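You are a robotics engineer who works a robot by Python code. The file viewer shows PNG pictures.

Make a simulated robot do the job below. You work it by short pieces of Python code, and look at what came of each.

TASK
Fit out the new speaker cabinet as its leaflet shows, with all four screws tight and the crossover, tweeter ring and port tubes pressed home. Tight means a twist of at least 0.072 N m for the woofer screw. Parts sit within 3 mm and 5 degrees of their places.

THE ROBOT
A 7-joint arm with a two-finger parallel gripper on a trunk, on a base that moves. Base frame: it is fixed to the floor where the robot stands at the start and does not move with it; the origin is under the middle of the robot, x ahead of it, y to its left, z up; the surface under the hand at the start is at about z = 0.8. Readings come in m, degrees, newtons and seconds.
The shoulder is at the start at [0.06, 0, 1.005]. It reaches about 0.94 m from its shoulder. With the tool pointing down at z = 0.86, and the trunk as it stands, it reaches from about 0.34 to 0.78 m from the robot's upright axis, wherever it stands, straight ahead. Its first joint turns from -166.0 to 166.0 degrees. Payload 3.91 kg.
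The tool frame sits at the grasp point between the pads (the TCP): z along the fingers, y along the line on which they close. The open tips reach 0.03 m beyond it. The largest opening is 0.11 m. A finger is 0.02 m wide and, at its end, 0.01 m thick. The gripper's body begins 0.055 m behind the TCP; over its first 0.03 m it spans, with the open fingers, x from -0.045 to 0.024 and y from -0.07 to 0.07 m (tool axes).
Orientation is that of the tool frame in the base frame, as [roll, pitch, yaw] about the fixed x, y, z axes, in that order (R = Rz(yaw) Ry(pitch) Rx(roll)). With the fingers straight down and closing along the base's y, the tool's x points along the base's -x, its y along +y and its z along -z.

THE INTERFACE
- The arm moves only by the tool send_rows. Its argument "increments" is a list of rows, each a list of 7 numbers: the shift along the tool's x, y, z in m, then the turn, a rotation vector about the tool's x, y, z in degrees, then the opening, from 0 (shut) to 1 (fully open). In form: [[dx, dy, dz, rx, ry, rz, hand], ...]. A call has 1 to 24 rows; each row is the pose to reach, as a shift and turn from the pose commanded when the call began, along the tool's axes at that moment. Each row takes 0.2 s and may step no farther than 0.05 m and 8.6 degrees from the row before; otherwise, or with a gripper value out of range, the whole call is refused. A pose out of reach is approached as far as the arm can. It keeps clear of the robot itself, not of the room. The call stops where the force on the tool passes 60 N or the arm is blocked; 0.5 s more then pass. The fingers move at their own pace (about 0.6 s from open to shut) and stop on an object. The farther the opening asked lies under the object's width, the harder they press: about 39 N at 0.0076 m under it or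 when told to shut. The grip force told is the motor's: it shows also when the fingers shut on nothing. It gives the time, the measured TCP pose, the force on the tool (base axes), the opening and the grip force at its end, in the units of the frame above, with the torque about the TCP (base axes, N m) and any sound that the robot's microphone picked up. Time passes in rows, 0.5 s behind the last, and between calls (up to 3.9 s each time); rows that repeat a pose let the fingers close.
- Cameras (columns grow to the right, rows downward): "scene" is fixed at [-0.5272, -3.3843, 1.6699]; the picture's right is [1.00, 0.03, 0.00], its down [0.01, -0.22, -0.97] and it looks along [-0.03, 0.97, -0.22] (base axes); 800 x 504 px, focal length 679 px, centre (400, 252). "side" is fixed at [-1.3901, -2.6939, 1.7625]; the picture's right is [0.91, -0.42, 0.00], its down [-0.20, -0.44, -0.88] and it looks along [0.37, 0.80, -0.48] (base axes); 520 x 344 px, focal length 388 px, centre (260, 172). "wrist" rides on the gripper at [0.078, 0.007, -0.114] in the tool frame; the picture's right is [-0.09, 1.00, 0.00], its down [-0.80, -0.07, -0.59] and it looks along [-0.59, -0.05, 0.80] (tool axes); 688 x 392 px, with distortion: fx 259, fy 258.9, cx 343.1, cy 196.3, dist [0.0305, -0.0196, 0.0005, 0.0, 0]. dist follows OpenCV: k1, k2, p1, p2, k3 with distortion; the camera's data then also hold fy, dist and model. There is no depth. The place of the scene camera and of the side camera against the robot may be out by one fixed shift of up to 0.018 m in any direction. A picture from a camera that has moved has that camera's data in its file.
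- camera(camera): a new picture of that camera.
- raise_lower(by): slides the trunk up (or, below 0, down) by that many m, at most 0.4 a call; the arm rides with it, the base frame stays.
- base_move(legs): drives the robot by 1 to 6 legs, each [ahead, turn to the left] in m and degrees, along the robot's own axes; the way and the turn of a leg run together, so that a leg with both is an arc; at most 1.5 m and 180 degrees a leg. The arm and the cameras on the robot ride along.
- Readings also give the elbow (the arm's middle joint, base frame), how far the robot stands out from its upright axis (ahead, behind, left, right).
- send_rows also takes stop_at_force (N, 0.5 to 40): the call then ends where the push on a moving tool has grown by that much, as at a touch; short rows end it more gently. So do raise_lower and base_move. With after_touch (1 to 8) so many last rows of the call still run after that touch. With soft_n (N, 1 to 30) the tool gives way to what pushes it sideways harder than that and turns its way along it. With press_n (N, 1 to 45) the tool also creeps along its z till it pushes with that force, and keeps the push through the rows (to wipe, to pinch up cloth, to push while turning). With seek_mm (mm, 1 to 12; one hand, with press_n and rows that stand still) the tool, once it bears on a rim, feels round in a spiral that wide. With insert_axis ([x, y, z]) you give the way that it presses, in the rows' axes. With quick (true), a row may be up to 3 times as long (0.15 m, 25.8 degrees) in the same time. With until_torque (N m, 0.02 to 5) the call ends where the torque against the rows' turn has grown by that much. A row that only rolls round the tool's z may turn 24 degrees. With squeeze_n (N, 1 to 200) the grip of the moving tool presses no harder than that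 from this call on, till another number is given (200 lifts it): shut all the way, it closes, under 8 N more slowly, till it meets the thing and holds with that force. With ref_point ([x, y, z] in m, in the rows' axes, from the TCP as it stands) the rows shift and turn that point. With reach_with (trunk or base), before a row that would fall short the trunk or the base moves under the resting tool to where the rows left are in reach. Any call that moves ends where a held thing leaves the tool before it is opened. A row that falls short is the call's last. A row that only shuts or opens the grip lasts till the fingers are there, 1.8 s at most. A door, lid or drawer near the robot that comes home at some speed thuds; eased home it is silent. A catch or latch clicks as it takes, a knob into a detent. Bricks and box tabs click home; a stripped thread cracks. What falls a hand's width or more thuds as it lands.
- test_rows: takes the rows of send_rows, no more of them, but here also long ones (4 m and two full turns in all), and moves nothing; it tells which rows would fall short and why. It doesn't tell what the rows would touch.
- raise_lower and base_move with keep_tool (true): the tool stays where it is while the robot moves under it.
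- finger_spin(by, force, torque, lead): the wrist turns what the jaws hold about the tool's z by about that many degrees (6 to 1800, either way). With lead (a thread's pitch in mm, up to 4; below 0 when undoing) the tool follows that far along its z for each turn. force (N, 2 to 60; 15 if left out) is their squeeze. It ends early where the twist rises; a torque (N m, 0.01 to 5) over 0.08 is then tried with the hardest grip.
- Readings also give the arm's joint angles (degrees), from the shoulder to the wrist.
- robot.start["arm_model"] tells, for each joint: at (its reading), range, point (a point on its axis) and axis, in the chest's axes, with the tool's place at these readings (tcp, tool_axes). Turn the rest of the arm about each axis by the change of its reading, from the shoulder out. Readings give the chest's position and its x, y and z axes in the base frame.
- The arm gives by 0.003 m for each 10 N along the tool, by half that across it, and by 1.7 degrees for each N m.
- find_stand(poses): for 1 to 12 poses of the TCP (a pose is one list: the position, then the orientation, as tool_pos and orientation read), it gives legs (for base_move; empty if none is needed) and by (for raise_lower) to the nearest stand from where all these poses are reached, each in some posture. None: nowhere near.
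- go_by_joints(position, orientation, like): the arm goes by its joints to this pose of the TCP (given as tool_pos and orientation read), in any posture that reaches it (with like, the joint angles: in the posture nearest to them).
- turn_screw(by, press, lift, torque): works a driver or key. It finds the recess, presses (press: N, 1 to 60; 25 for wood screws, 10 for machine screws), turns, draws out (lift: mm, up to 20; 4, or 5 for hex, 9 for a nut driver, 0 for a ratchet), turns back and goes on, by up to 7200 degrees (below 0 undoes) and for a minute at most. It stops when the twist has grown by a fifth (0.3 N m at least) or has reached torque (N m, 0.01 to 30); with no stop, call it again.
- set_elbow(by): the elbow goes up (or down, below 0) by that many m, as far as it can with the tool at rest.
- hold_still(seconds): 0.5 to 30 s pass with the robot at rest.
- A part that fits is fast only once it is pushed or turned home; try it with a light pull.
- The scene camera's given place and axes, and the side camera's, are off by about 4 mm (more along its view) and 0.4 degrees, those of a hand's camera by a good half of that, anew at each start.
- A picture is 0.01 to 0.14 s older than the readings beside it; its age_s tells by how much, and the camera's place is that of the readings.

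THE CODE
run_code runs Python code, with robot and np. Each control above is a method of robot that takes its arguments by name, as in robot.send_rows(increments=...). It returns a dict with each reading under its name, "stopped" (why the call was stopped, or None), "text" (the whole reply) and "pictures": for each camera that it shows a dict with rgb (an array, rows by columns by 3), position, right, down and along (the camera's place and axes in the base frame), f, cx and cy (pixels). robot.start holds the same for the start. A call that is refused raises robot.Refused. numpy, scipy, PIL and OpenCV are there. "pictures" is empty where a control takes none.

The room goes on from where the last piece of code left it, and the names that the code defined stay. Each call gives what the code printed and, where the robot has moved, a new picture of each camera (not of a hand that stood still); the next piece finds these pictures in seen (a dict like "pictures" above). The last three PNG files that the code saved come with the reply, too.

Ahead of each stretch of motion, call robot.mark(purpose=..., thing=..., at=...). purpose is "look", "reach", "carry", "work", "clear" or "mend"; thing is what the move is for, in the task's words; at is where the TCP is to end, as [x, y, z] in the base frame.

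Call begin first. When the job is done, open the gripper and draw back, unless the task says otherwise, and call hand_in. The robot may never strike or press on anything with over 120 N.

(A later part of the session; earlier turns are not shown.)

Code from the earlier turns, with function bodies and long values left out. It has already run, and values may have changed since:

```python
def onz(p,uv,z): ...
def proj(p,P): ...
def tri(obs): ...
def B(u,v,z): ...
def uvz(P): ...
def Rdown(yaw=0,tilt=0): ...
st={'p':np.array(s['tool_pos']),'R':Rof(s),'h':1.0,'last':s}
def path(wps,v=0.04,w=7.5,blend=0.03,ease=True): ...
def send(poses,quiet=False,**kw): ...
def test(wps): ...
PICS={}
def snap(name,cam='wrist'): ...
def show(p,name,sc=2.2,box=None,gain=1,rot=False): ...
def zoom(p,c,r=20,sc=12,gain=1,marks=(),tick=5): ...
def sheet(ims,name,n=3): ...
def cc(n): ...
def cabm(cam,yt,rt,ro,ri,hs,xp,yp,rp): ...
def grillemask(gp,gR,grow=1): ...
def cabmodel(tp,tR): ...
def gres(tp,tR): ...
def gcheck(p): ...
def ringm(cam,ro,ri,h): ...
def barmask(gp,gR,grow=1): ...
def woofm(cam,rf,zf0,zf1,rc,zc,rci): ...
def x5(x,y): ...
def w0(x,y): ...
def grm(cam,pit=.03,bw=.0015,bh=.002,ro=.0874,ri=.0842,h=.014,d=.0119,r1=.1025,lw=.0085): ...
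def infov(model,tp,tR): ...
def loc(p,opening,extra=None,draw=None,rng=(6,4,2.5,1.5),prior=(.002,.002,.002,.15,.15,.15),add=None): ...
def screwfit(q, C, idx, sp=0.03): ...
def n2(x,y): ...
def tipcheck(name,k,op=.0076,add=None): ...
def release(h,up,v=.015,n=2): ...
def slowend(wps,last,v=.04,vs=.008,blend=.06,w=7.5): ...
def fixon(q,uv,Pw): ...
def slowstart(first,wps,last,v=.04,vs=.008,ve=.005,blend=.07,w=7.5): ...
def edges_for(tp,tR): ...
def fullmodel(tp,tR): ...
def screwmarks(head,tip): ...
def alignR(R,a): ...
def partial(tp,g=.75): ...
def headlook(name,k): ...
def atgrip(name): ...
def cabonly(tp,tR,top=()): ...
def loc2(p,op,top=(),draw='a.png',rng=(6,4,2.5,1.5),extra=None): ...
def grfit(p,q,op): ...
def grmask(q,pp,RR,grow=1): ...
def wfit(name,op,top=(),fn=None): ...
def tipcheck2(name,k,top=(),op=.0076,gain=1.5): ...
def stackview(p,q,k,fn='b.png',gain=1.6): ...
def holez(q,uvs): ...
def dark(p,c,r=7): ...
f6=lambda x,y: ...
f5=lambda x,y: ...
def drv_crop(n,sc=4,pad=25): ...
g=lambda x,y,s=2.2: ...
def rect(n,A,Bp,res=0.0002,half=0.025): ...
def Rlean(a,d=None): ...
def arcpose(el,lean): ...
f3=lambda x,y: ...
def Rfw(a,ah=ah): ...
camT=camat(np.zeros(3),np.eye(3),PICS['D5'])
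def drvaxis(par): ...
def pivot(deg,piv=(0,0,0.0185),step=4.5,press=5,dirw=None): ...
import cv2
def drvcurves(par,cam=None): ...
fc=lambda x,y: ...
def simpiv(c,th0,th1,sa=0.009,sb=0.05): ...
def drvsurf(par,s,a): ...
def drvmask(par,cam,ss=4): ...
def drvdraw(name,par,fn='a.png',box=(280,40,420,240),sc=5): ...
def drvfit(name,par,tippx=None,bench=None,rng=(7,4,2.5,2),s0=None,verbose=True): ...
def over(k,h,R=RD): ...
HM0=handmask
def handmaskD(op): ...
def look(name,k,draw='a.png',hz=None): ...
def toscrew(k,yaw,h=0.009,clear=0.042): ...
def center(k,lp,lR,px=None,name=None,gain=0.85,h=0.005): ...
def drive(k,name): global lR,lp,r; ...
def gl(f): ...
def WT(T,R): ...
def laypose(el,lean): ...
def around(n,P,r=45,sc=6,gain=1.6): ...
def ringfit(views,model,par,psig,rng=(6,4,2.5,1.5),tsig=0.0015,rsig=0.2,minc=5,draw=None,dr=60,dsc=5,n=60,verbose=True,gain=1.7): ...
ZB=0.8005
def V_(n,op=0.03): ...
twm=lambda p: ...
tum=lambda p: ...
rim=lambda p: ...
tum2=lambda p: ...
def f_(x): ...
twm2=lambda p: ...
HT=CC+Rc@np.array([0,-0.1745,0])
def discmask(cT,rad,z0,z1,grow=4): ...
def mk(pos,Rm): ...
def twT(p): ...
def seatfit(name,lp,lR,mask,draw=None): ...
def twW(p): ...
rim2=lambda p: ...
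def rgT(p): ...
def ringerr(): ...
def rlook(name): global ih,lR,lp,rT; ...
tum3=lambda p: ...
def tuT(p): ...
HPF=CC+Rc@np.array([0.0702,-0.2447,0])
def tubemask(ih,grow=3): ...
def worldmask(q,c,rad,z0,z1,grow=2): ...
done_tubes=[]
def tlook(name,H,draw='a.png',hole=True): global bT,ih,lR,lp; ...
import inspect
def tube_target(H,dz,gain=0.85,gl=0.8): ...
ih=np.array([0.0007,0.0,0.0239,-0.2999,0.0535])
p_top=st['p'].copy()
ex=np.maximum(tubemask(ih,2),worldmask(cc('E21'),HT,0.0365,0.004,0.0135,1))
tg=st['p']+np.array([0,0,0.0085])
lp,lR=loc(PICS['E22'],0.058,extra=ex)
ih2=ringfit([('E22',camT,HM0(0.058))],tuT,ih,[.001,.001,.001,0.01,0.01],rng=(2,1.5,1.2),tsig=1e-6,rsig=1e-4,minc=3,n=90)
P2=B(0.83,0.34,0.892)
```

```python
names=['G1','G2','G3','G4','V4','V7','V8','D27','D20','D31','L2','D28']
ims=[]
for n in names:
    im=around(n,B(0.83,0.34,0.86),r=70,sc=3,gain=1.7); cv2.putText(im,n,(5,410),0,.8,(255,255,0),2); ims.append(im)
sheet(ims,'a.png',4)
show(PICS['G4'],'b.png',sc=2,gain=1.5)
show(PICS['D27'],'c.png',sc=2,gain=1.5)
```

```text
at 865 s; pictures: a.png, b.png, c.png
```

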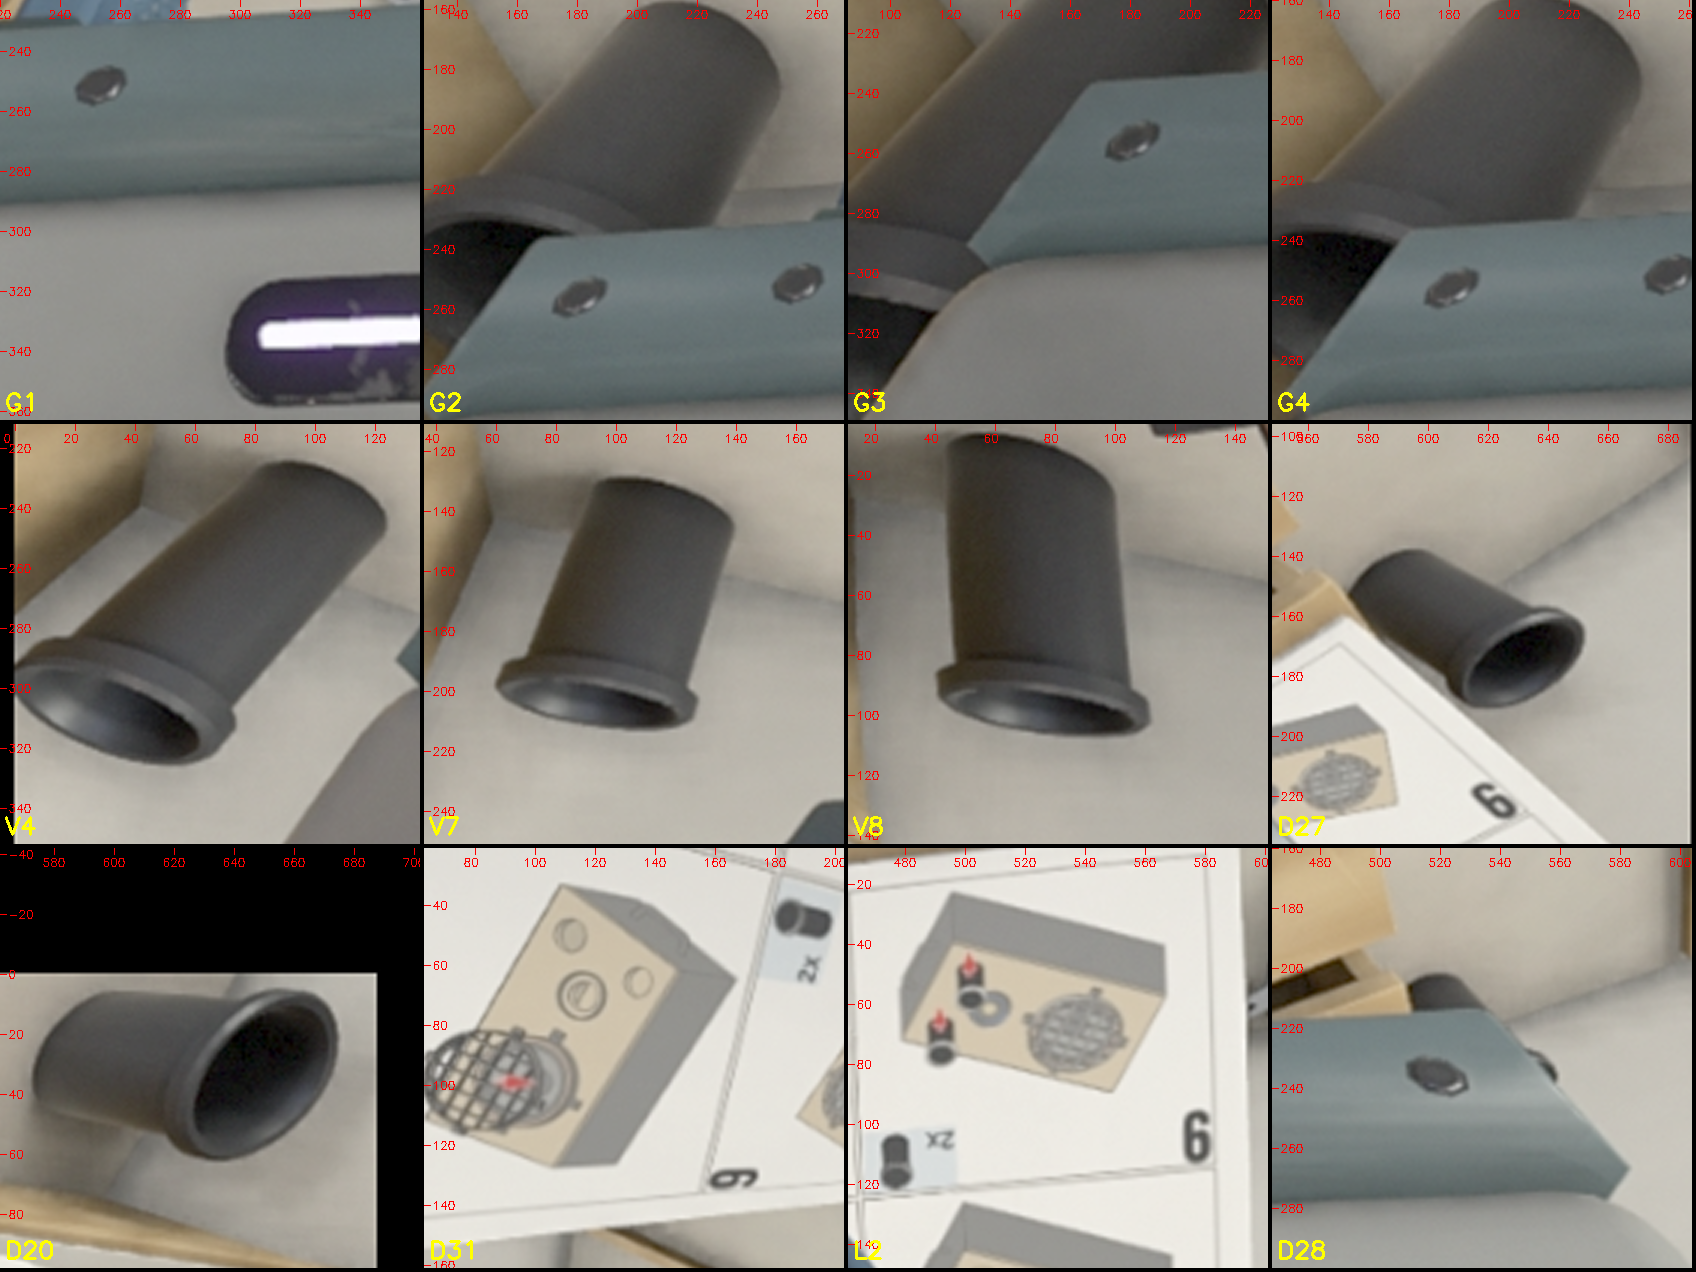

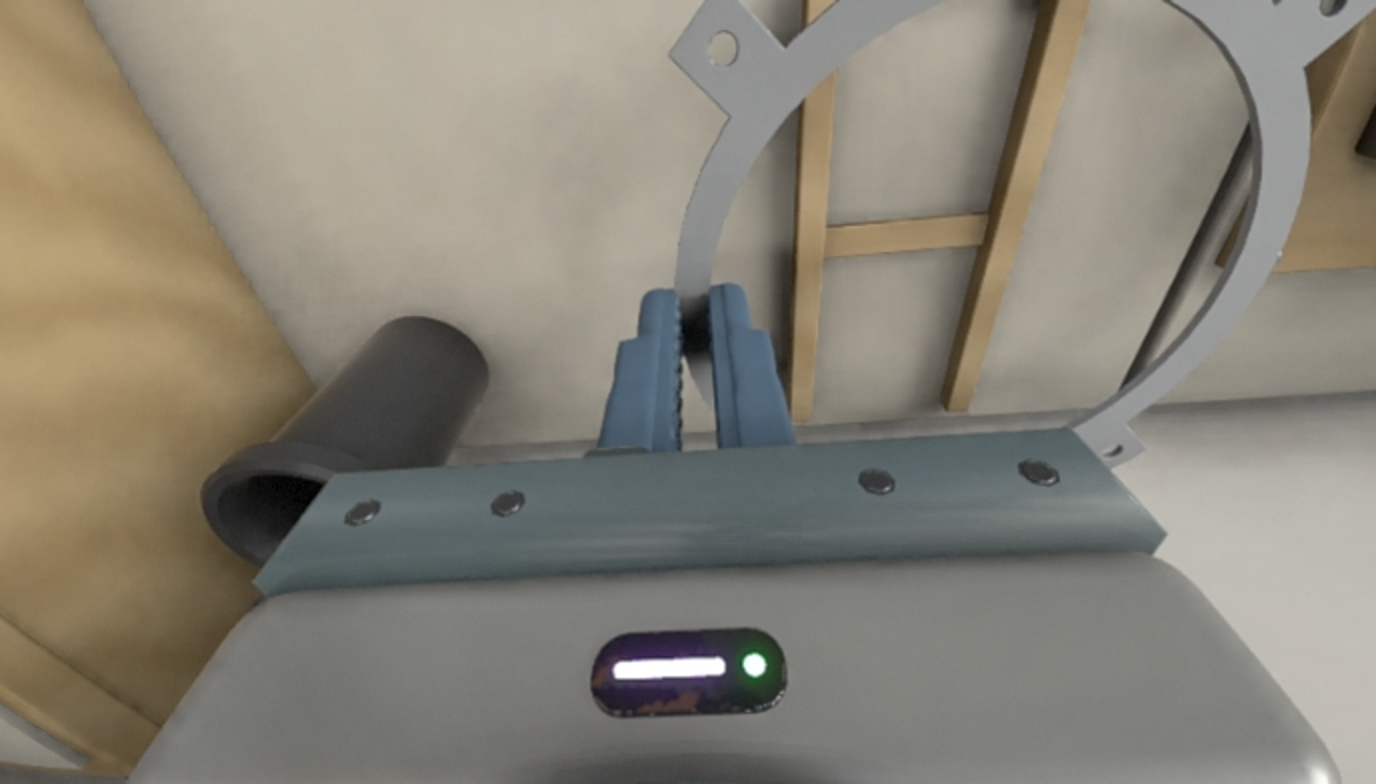

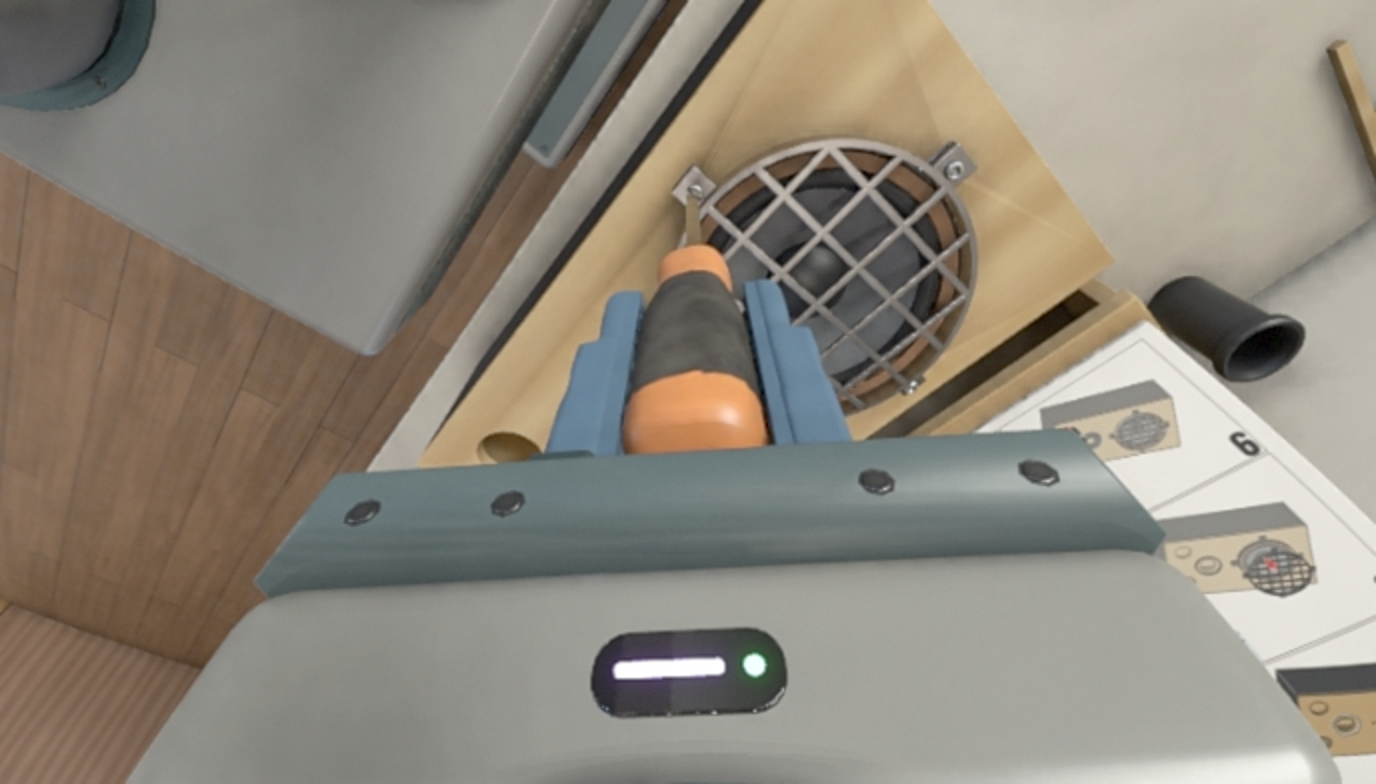

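```python
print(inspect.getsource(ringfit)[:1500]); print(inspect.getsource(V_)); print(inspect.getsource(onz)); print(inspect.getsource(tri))
for n,px in (('V4',(36,308)),('V7',(94,203)),('V8',(76,96)),('D27',(630,174)),('D20',(649,33))):
    print(n,uvz(onz(cc(n),px,0.892)))
```

```text
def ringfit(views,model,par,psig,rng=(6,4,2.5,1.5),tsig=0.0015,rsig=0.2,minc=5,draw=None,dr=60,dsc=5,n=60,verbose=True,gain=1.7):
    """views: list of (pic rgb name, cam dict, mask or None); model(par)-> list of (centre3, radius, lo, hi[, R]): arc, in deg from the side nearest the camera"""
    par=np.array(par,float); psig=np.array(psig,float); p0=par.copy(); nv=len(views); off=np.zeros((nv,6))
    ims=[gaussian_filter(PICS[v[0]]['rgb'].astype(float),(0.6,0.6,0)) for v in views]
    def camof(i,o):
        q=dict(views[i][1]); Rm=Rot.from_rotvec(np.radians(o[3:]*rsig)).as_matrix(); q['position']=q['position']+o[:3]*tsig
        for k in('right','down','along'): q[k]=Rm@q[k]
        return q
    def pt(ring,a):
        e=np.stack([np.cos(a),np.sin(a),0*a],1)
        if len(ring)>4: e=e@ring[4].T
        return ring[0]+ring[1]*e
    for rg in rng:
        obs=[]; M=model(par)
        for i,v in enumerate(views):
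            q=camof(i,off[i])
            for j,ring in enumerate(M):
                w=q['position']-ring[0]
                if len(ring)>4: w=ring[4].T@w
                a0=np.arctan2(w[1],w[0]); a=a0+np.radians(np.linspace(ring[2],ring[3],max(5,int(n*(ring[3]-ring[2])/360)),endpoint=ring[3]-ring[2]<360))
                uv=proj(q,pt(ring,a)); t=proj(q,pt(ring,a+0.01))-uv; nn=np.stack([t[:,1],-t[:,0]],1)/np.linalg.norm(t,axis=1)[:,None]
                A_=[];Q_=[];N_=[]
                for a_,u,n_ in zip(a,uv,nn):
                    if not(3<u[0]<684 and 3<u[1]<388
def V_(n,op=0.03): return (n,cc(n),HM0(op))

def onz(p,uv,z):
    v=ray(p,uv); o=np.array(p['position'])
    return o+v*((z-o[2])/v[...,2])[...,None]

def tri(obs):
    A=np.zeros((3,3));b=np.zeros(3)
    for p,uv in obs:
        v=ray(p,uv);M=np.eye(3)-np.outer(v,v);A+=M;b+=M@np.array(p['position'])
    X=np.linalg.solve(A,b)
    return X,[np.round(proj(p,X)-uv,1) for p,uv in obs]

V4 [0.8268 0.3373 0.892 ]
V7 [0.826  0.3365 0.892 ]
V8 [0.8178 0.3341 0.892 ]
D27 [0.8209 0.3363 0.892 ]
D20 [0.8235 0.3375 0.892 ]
at 865 s; pictures: none, as the robot has not moved
```

```python
tum4=lambda p:[(B(p[0],p[1],ZB),0.0251,-70,70),(B(p[0],p[1],p[2]-0.0009),0.0299,100,260),(B(p[0],p[1],p[2]-0.0084),0.0299,-70,70)]
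T2=ringfit([V_(n) for n in('V4','V7','V8','D27','D20')],tum4,[0.823,0.3365,0.892],[.005,.005,.001],rng=(5,4,2.5,1.5),tsig=0.003,rsig=0.3,minc=3,draw='a.png',dr=70,dsc=4)
show(PICS['V7'],'b.png',sc=2.4,gain=1.5)
show(PICS['D20'],'c.png',sc=2.4,gain=1.5)
```

```text
par [0.8269 0.3366 0.8928] sd [0.0015 0.0016 0.0003] n 325
at 865 s; pictures: a.png, b.png, c.png
```

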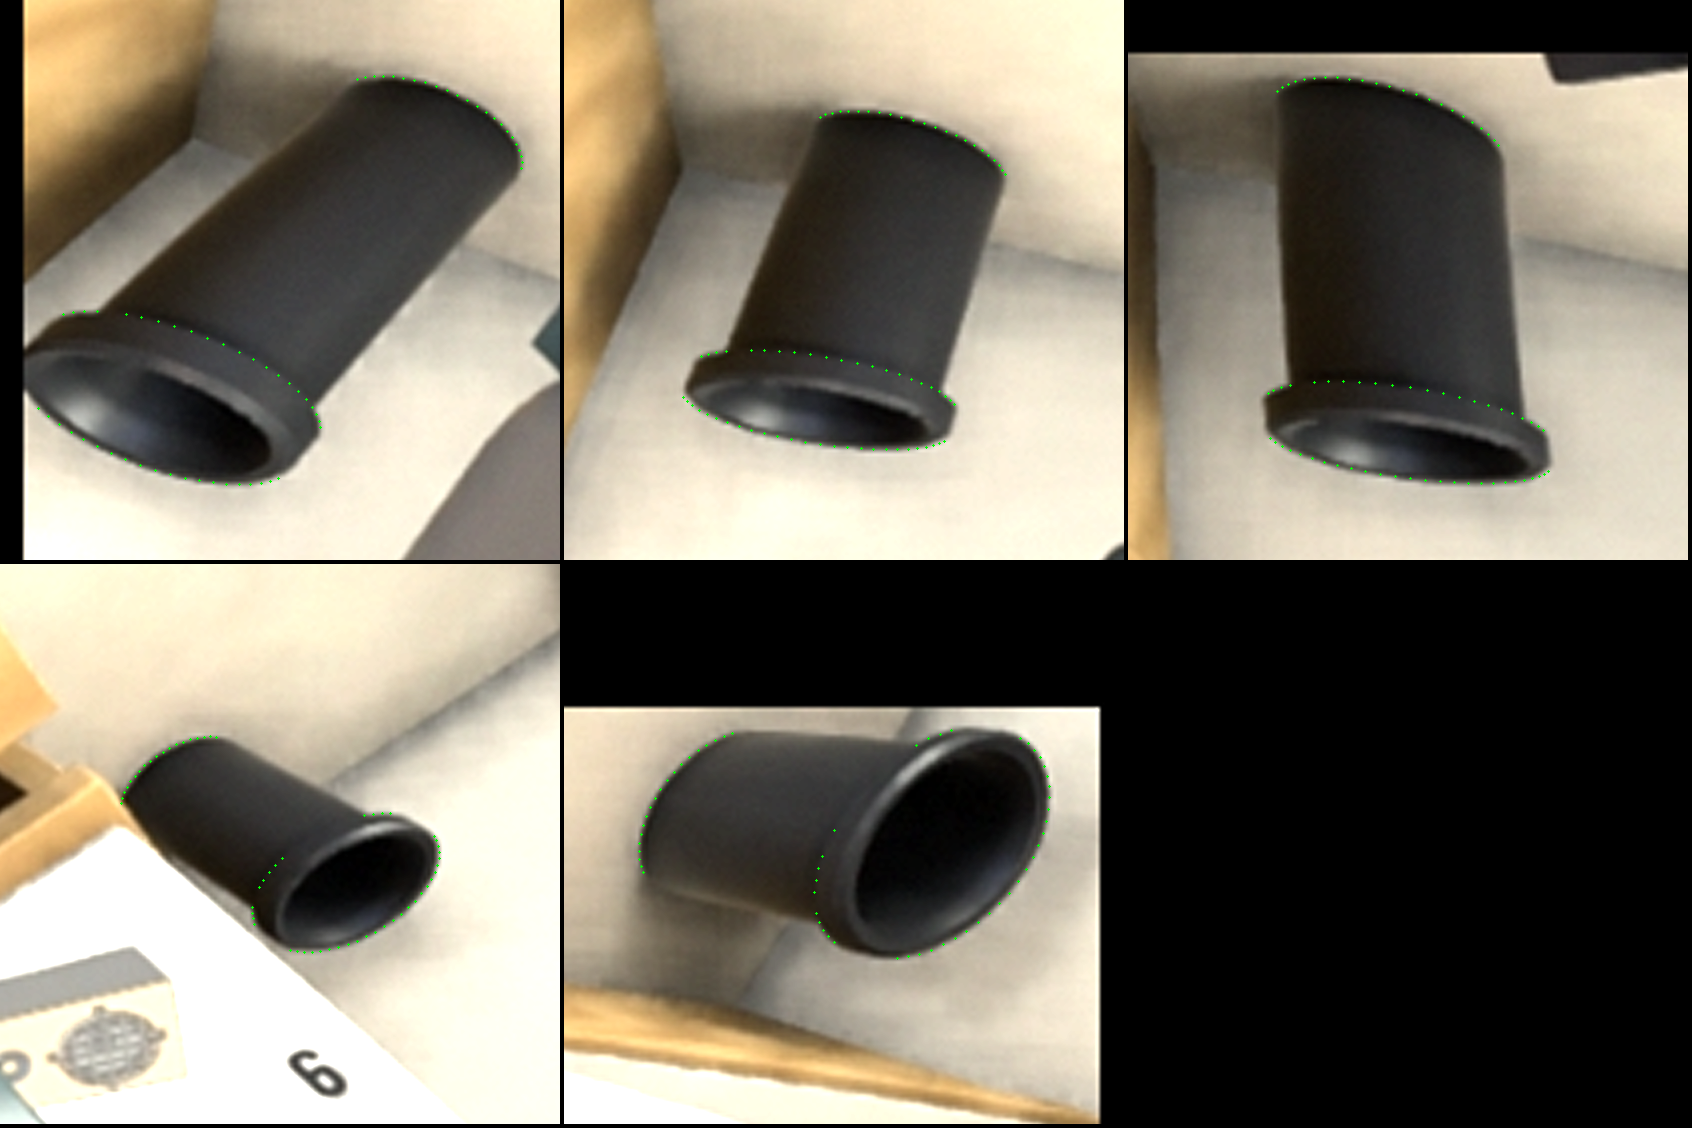

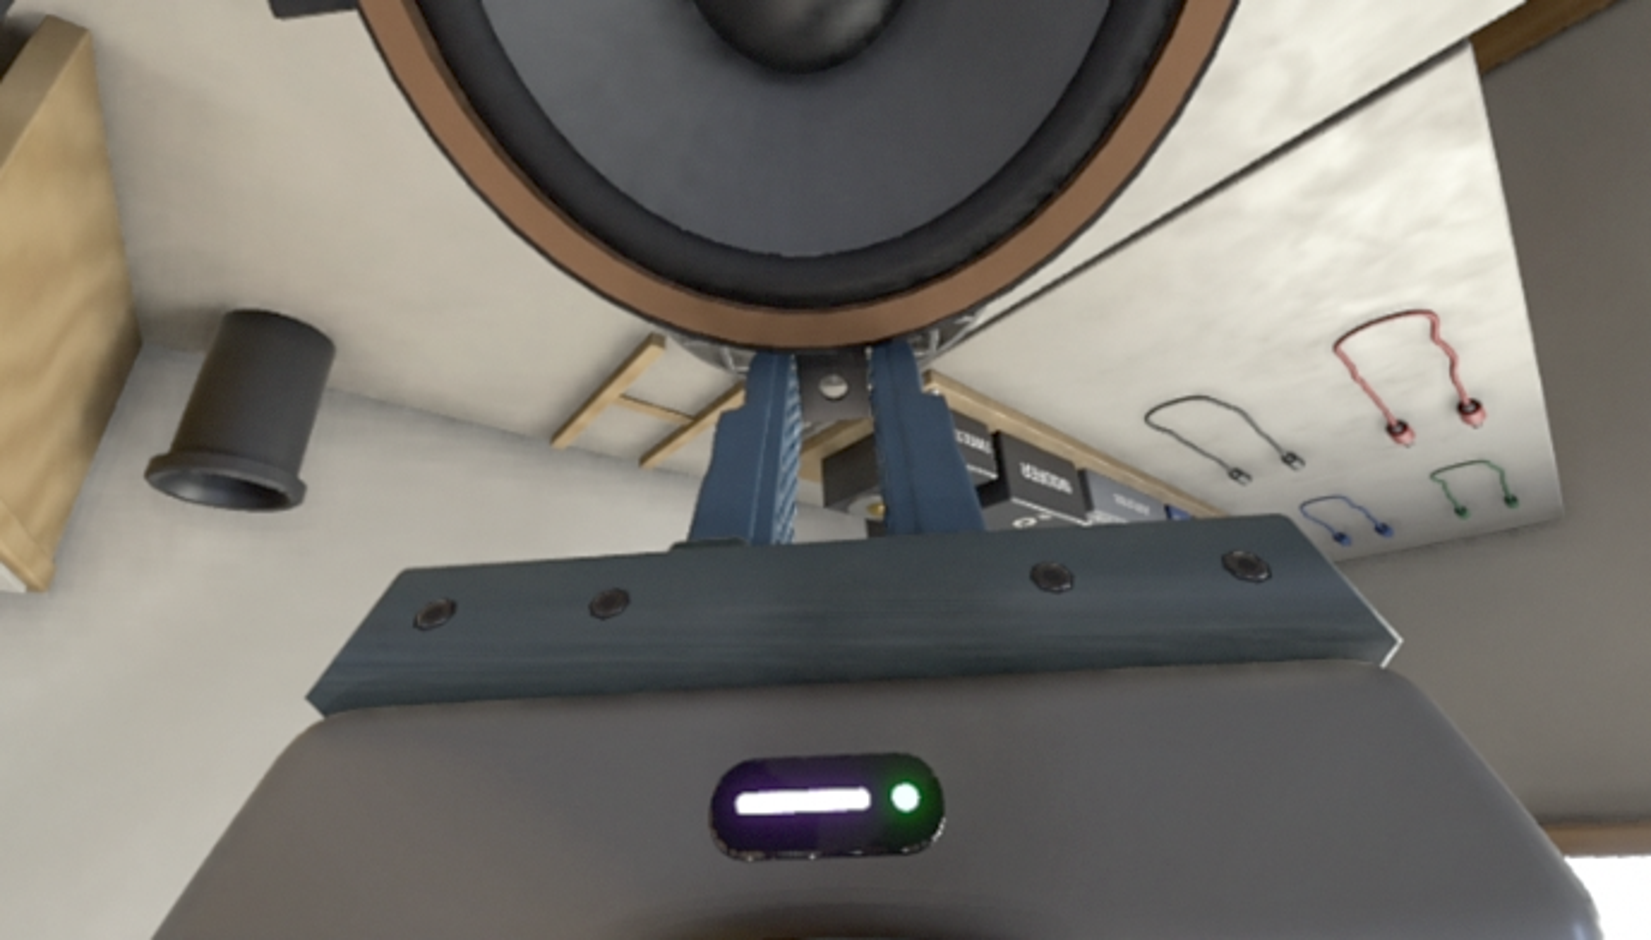

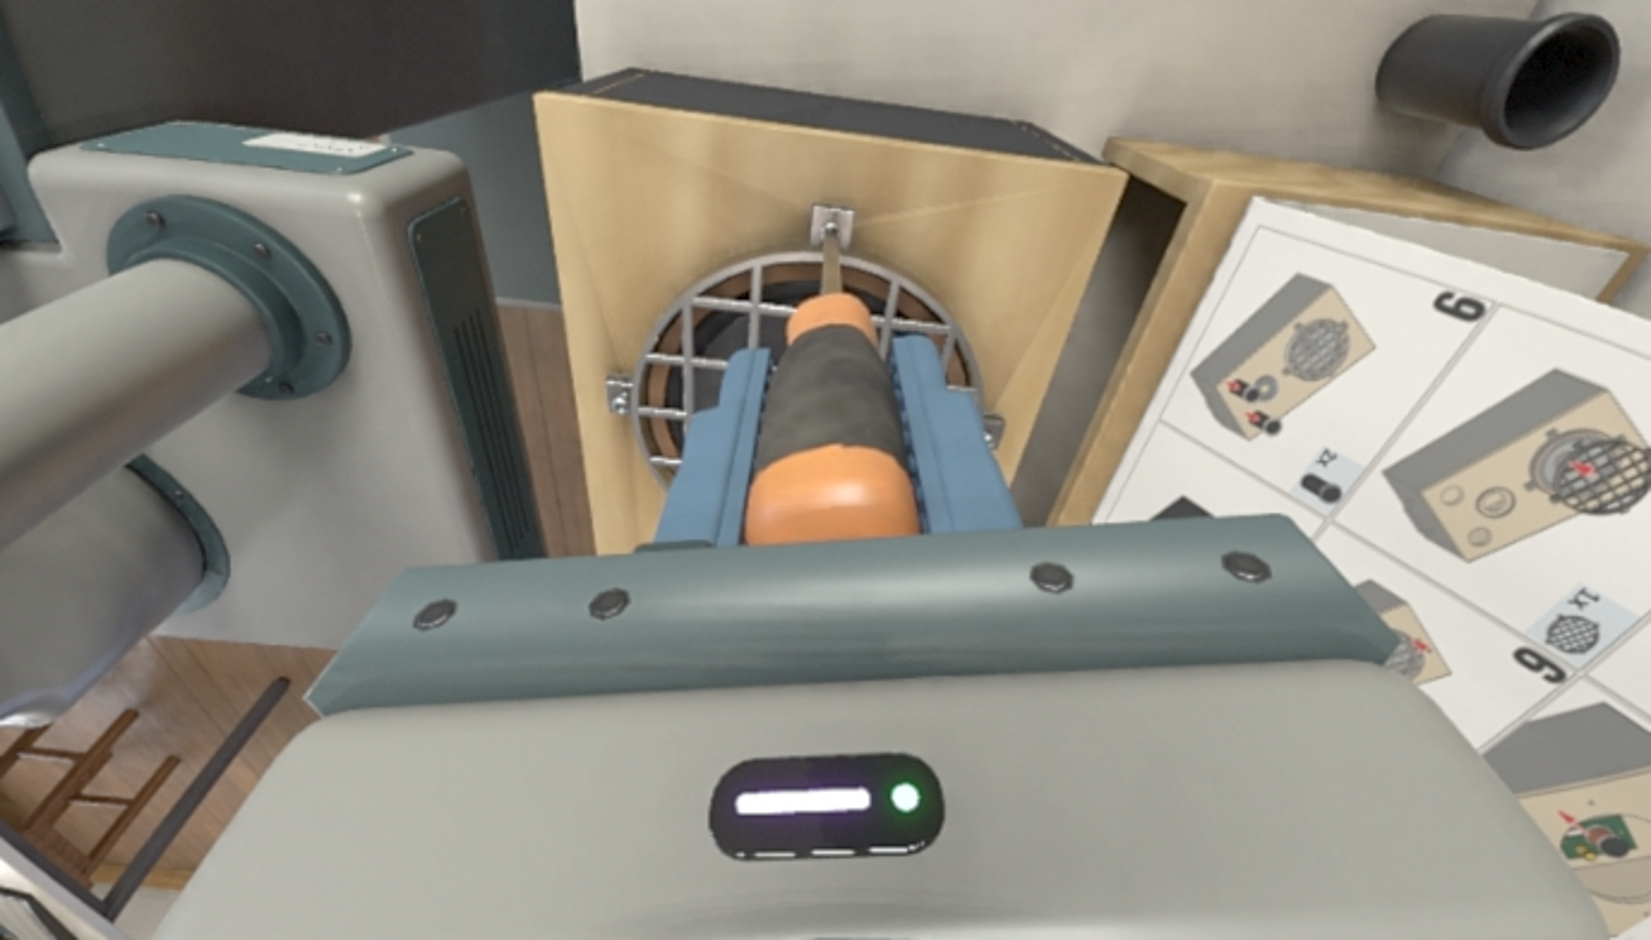

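```python
k=1/2.4
def px(a,b): return (a*k-0.29,b*k-0.29)
print('V7 stand back bottom',uvz(onz(cc('V7'),px(141,343),ZB)),'front bottom',uvz(onz(cc('V7'),px(90,25),ZB)))
print('V7 bench back edge',uvz(onz(cc('V7'),px(340,390),ZB)),uvz(onz(cc('V7'),px(700,468),ZB)))
print('D20 stand front bottom',uvz(onz(cc('D20'),px(1113,138),ZB)),'back bottom',uvz(onz(cc('D20'),px(1438,181),ZB)))
for z in(0.94,0.945,0.95):
    print(z,'D20 top front',uvz(onz(cc('D20'),px(1214,180),z)),'top back',uvz(onz(cc('D20'),px(1640,243),z)),'V7 top back',uvz(onz(cc('V7'),px(45,591),z)),'leaflet foot',uvz(onz(cc('D20'),px(1254,197),z)),'leaflet back foot',uvz(onz(cc('D20'),px(1630,252),z)))
X,e=tri([(cc('D20'),px(1640,243)),(cc('V7'),px(45,591))]);print(uvz(X),e)
X,e=tri([(cc('D20'),px(1254,197)),(cc('D27'),(1143/2-.25,321/2-.25))]);print('leaflet foot',uvz(X),e)
for n in('V4','V7','G4','G2'):
    q=cc(n)
print('G4 bench back edge',uvz(onz(cc('G4'),(1376/2,391/2),ZB)),uvz(onz(cc('G4'),(470/2,447/2),ZB)))
print('G4 stand bottom',uvz(onz(cc('G4'),(84/2,0),ZB)),uvz(onz(cc('G4'),(315/2,385/2),ZB)))
print('G4 rack',uvz(onz(cc('G4'),(800/2,418/2),ZB)),uvz(onz(cc('G4'),(957/2,410/2),ZB)))
show(PICS['W0'],'a.png',sc=2.4,gain=1.3); show(PICS['V1'],'b.png',sc=2.4,gain=1.3); show(PICS['D19'],'c.png',sc=2.4,gain=1.3)
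for n in ('G2','G3','G4'):
    print(n,uvz(cc(n)['tp']),uvz(cc(n)['tR'][:,2]),uvz(cc(n)['tR'][:,0]))
```

```text
V7 stand back bottom [0.8803 0.2784 0.8005] front bottom [0.6597 0.2768 0.8005]
V7 bench back edge [0.8775 0.3686 0.8005] [0.8567 0.6175 0.8005]
D20 stand front bottom [0.6623 0.2755 0.8005] back bottom [0.8792 0.2787 0.8005]
0.94 D20 top front [0.653  0.2788 0.94  ] top back [0.8675 0.2818 0.94  ] V7 top back [0.8758 0.282  0.94  ] leaflet foot [0.6739 0.2744 0.94  ] leaflet back foot [0.8658 0.2771 0.94  ]
0.945 D20 top front [0.65   0.2795 0.945 ] top back [0.8609 0.2824 0.945 ] V7 top back [0.8473 0.2872 0.945 ] leaflet foot [0.6706 0.2752 0.945 ] leaflet back foot [0.8592 0.2778 0.945 ]
0.95 D20 top front [0.647  0.2801 0.95  ] top back [0.8543 0.283  0.95  ] V7 top back [0.8188 0.2924 0.95  ] leaflet foot [0.6672 0.2759 0.95  ] leaflet back foot [0.8526 0.2784 0.95  ]
[0.8658 0.2829 0.9416] [array([ 0.8, -0.7]), array([-1.1, -0.3])]
leaflet foot [0.6742 0.2741 0.94  ] [array([0.2, 0.3]), array([ 0. , -0.3])]
G4 bench back edge [0.8744 0.7681 0.8005] [0.8783 0.3353 0.8005]
G4 stand bottom [0.6898 0.2759 0.8005] [0.8351 0.2769 0.8005]
G4 rack [0.8714 0.5011 0.8005] [0.8717 0.5747 0.8005]
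G2 [0.7793 0.457  0.8919] [-0.0024 -0.0013 -1.    ] [-1.      0.0006  0.0024]
G3 [0.7849 0.4555 0.8409] [-0.0013 -0.0009 -1.    ] [-1.     -0.0086  0.0013]
G4 [0.7839 0.4553 0.8821] [-0.001  -0.0031 -1.    ] [-0.9999 -0.0108  0.001 ]
at 865 s; pictures: a.png, b.png, c.png
```

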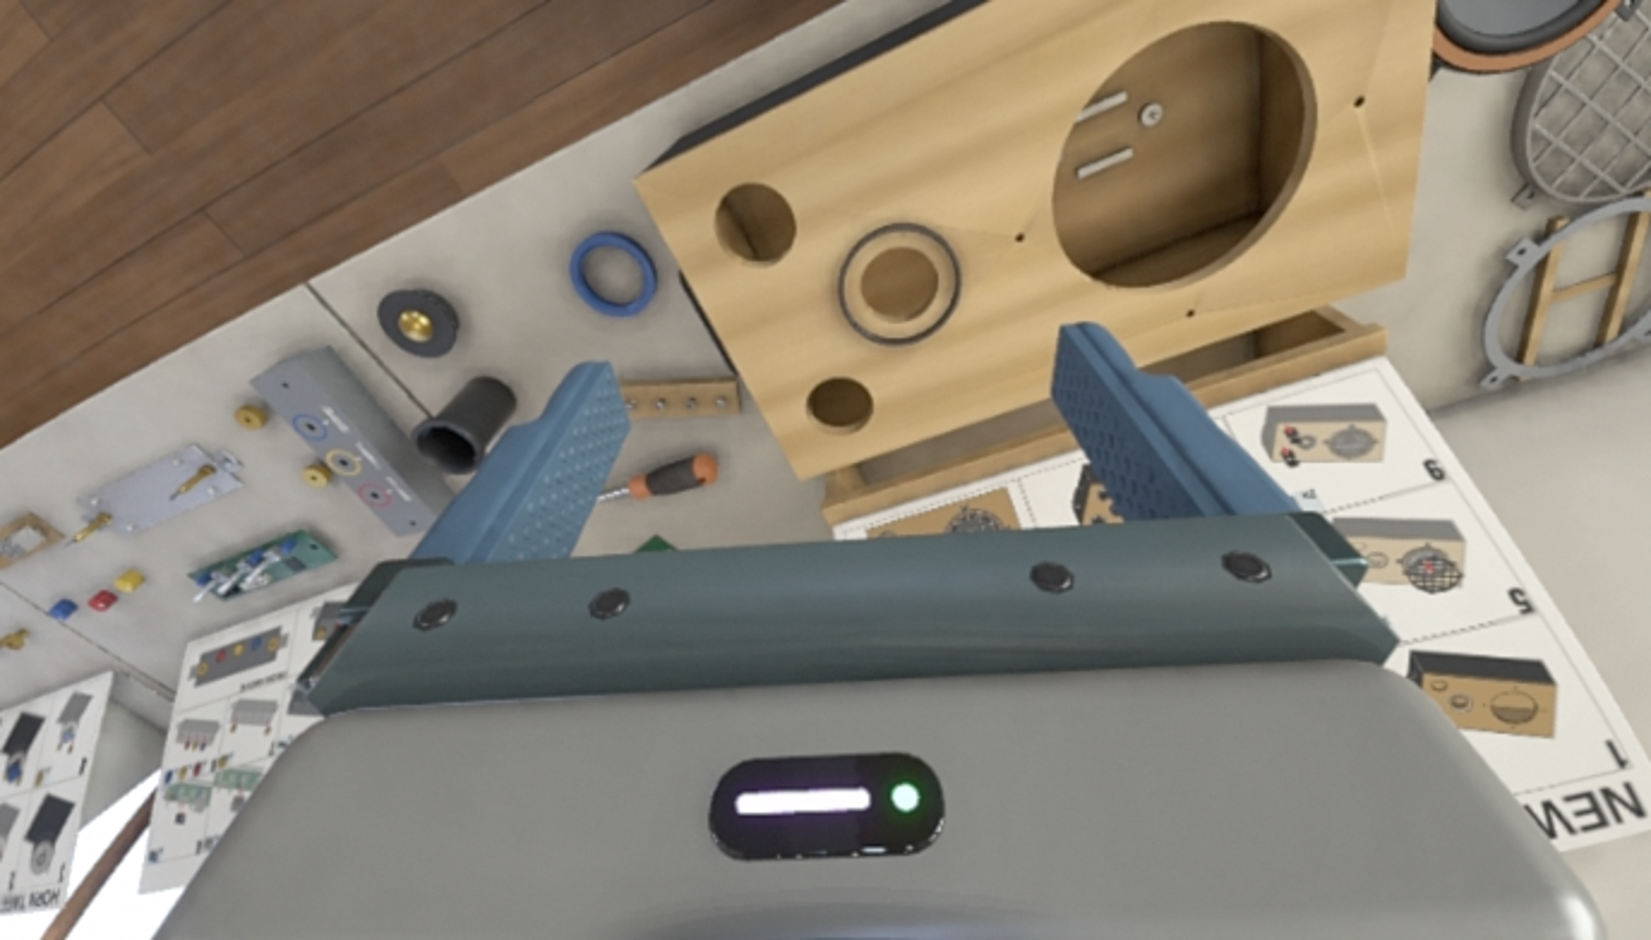

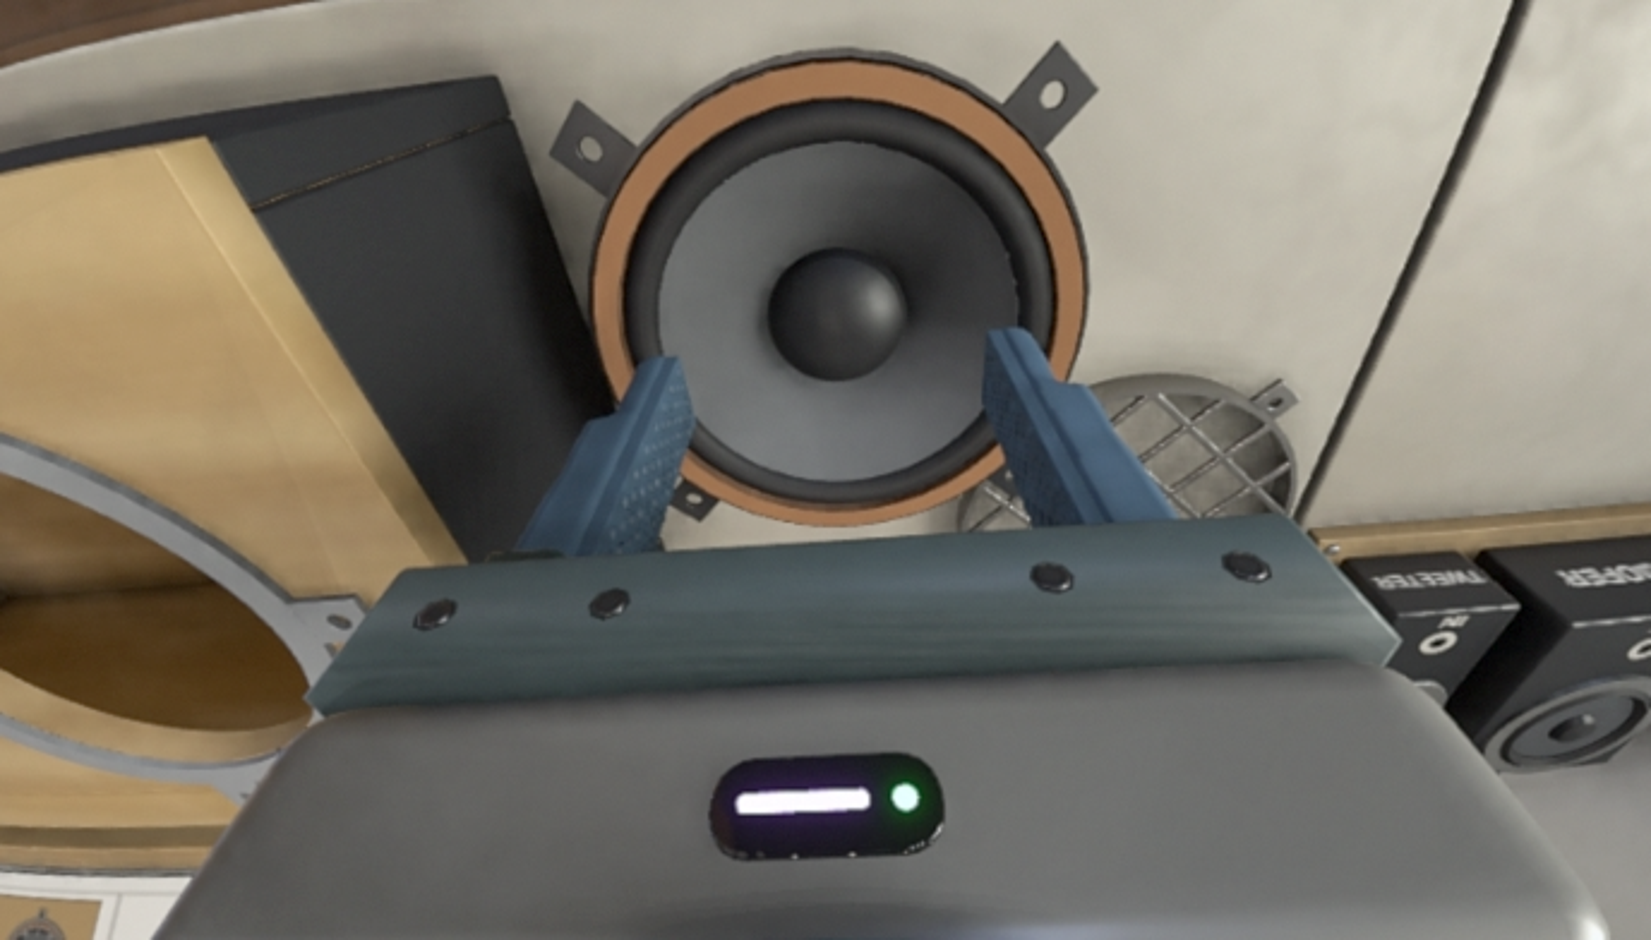

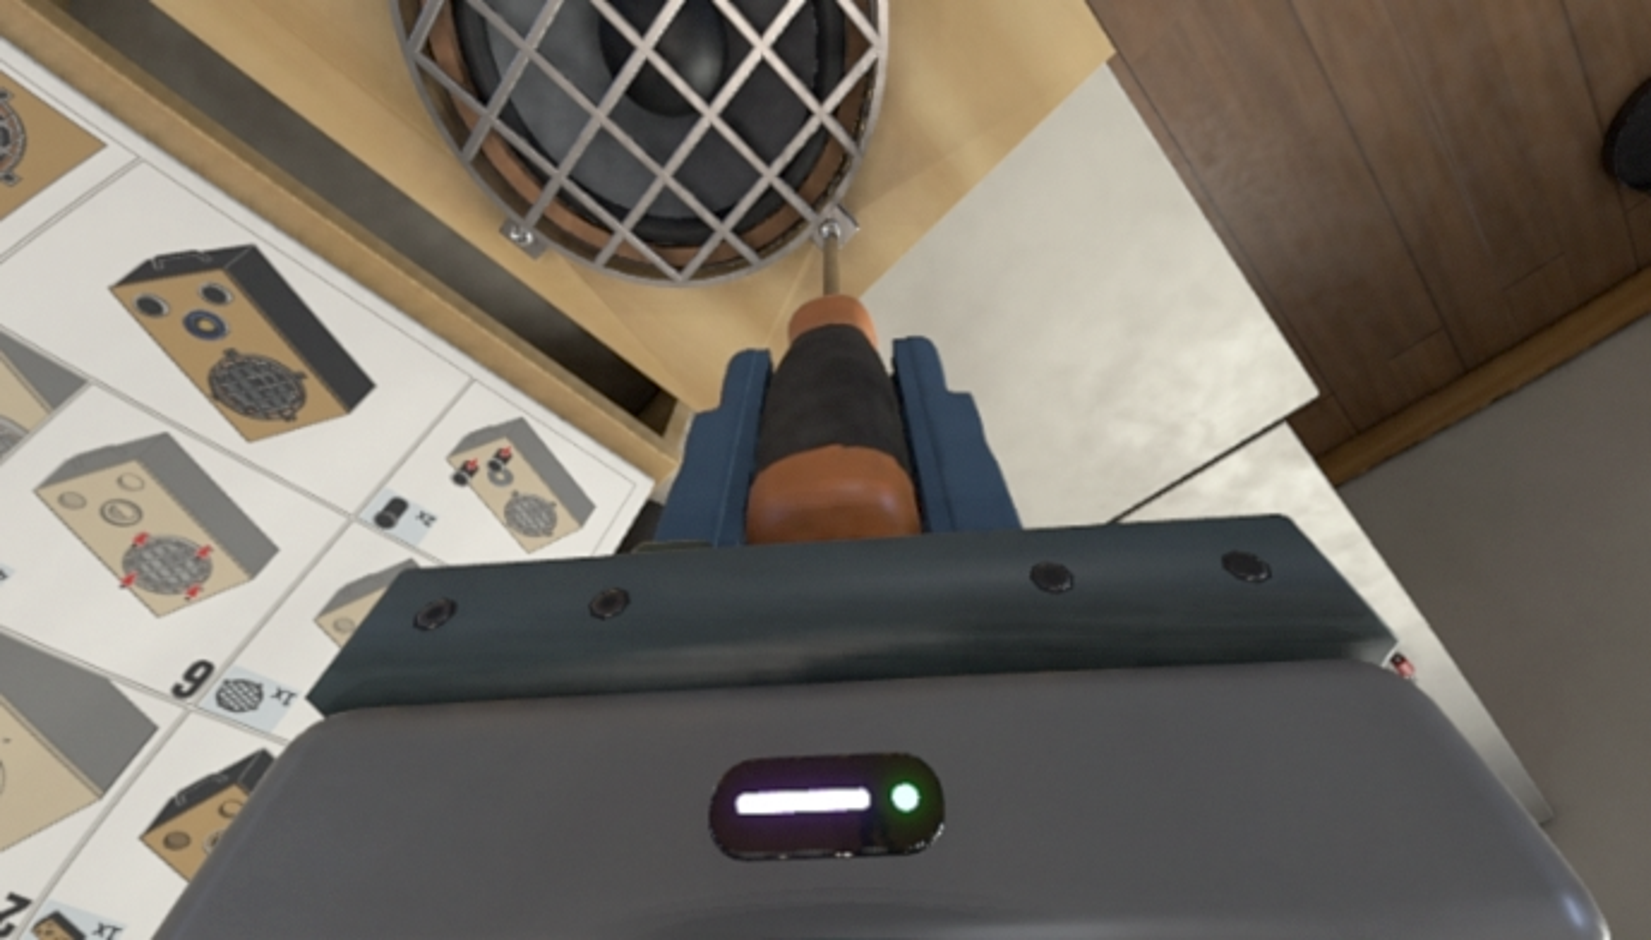

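```python
p0=st['p']+np.array([0,0,-0.0027])
up=p0+np.array([0,0,0.075])
robot.mark(purpose='clear',thing='port tube',at=[float(x) for x in up])
poses=[(p0,st['R'],0.70)]*3
st0=dict(st); st['p'],st['h']=p0,0.70
poses+=slowstart((p0+[0,0,0.012],None,0.70),[(up,None,0.70)],None,v=0.03,vs=0.012); st.update(st0)
r=send(poses)
snap('E23')
show(PICS['E23'],'a.png',sc=2.2,gain=1.3)
```

```text
t 866.8 uvz [ 0.5637 -0.0929  1.0554] ori [-179.9, -0.3, -77.5] F(uvz) [-0.3  0.2  0.2] T(uvz) [0.01 0.03 0.01] open 0.0771 ff 0.2 q [-34.6, 35.9, 52.4, 104.1, -34.1, 57.0, -73.2] | stop: None
   > joints allow a turn about the tool's z of: [300.0, -120.0]
   > stops so far: 1
at 867 s; pictures: scene, wrist, side, a.png
```

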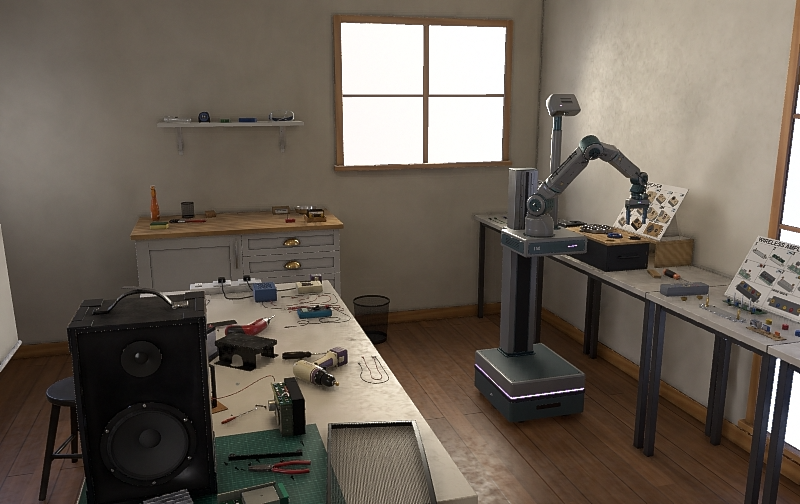

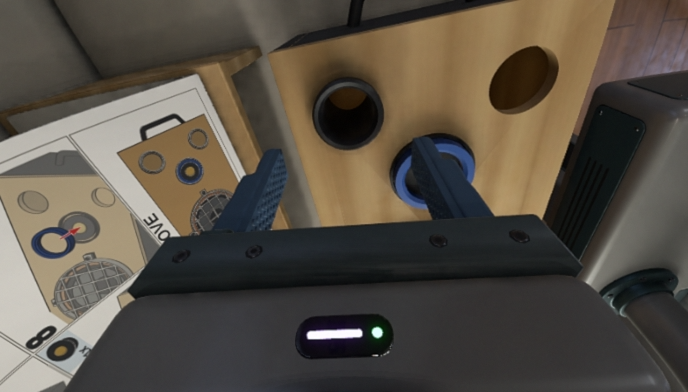

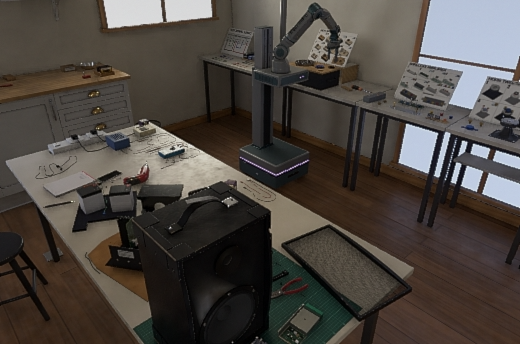

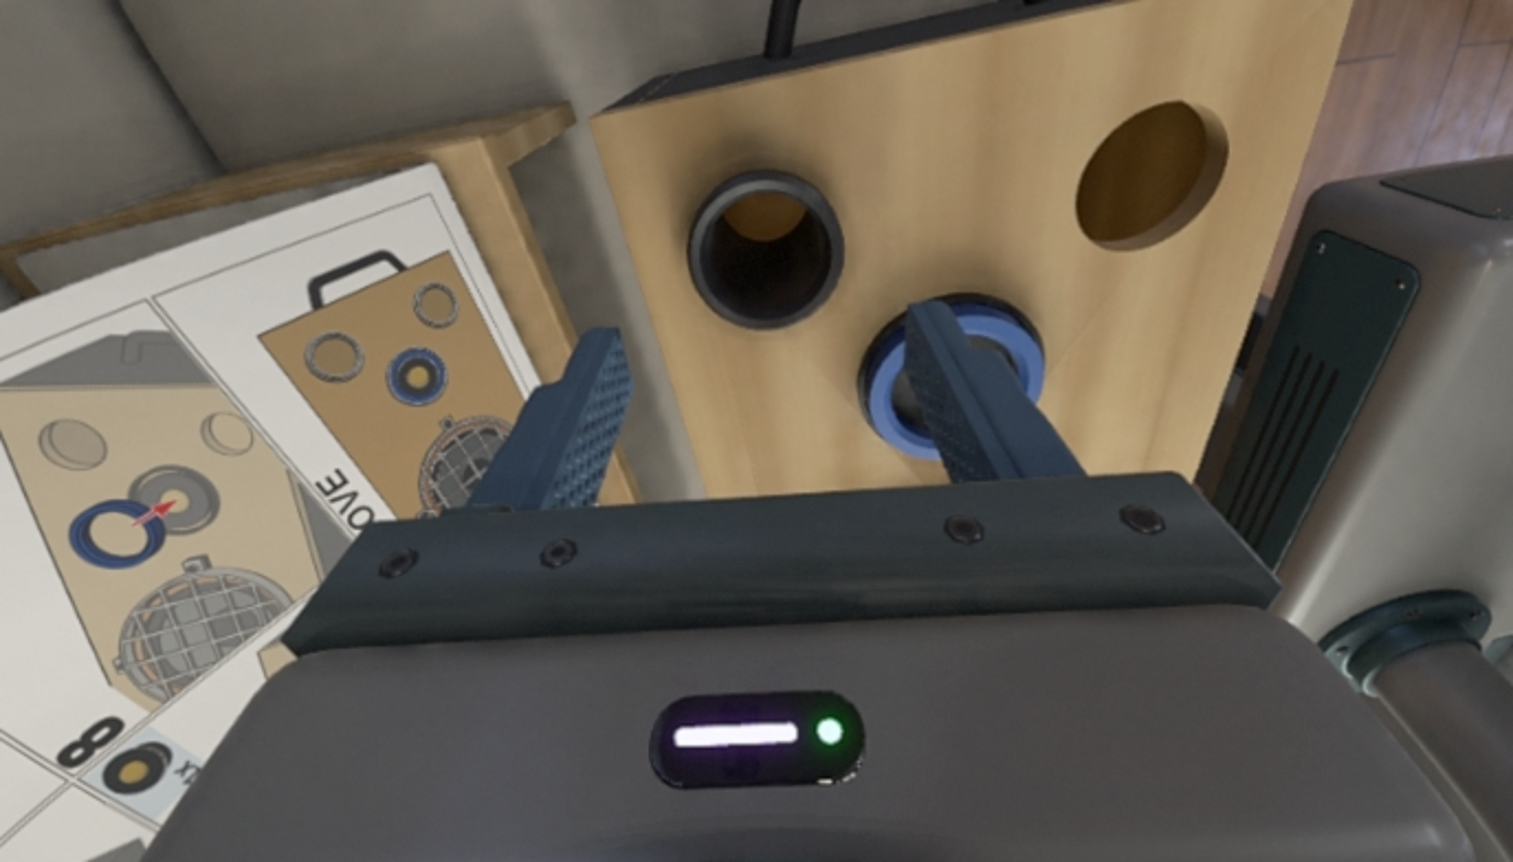

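```python
TL=20.0; PSI=38.0
RG=Rdown(-PSI,TL)
print('z',uvz(RG[:,2]),'x',uvz(RG[:,0]))
C2=B(T2[0],T2[1],T2[2])
# grip point: collar top centre at tool (0,0,zg)
zg=0.030-0.0046*np.cos(np.radians(TL))
pG=C2-RG@np.array([0,0,zg]); print(uvz(pG))
sh=B(0.003,-0.27,0)-B(0,0,0)
wps=[(B(0.60,0.36,1.055)+sh,Rdown(10,10)),(B(0.74,0.40,0.985)+sh,RG),(pG-RG[:,2]*0.03+sh,RG),(pG+sh,RG),(B(0.72,0.40,1.0)+sh,RG),(B(0.55,0.33,1.11)+sh,RG),(B(0.42,-0.09,1.09)+sh,Rdown(0,TL)),(B(0.42,-0.09,0.98)+sh,Rdown(0,TL))]
test(wps)
```

```text
z [ 0.2695 -0.2106 -0.9397] x [-0.7405  0.5785 -0.342 ]
[0.82   0.342  0.9169]
every row is in reach
at 867 s; pictures: scene, wrist, side
```

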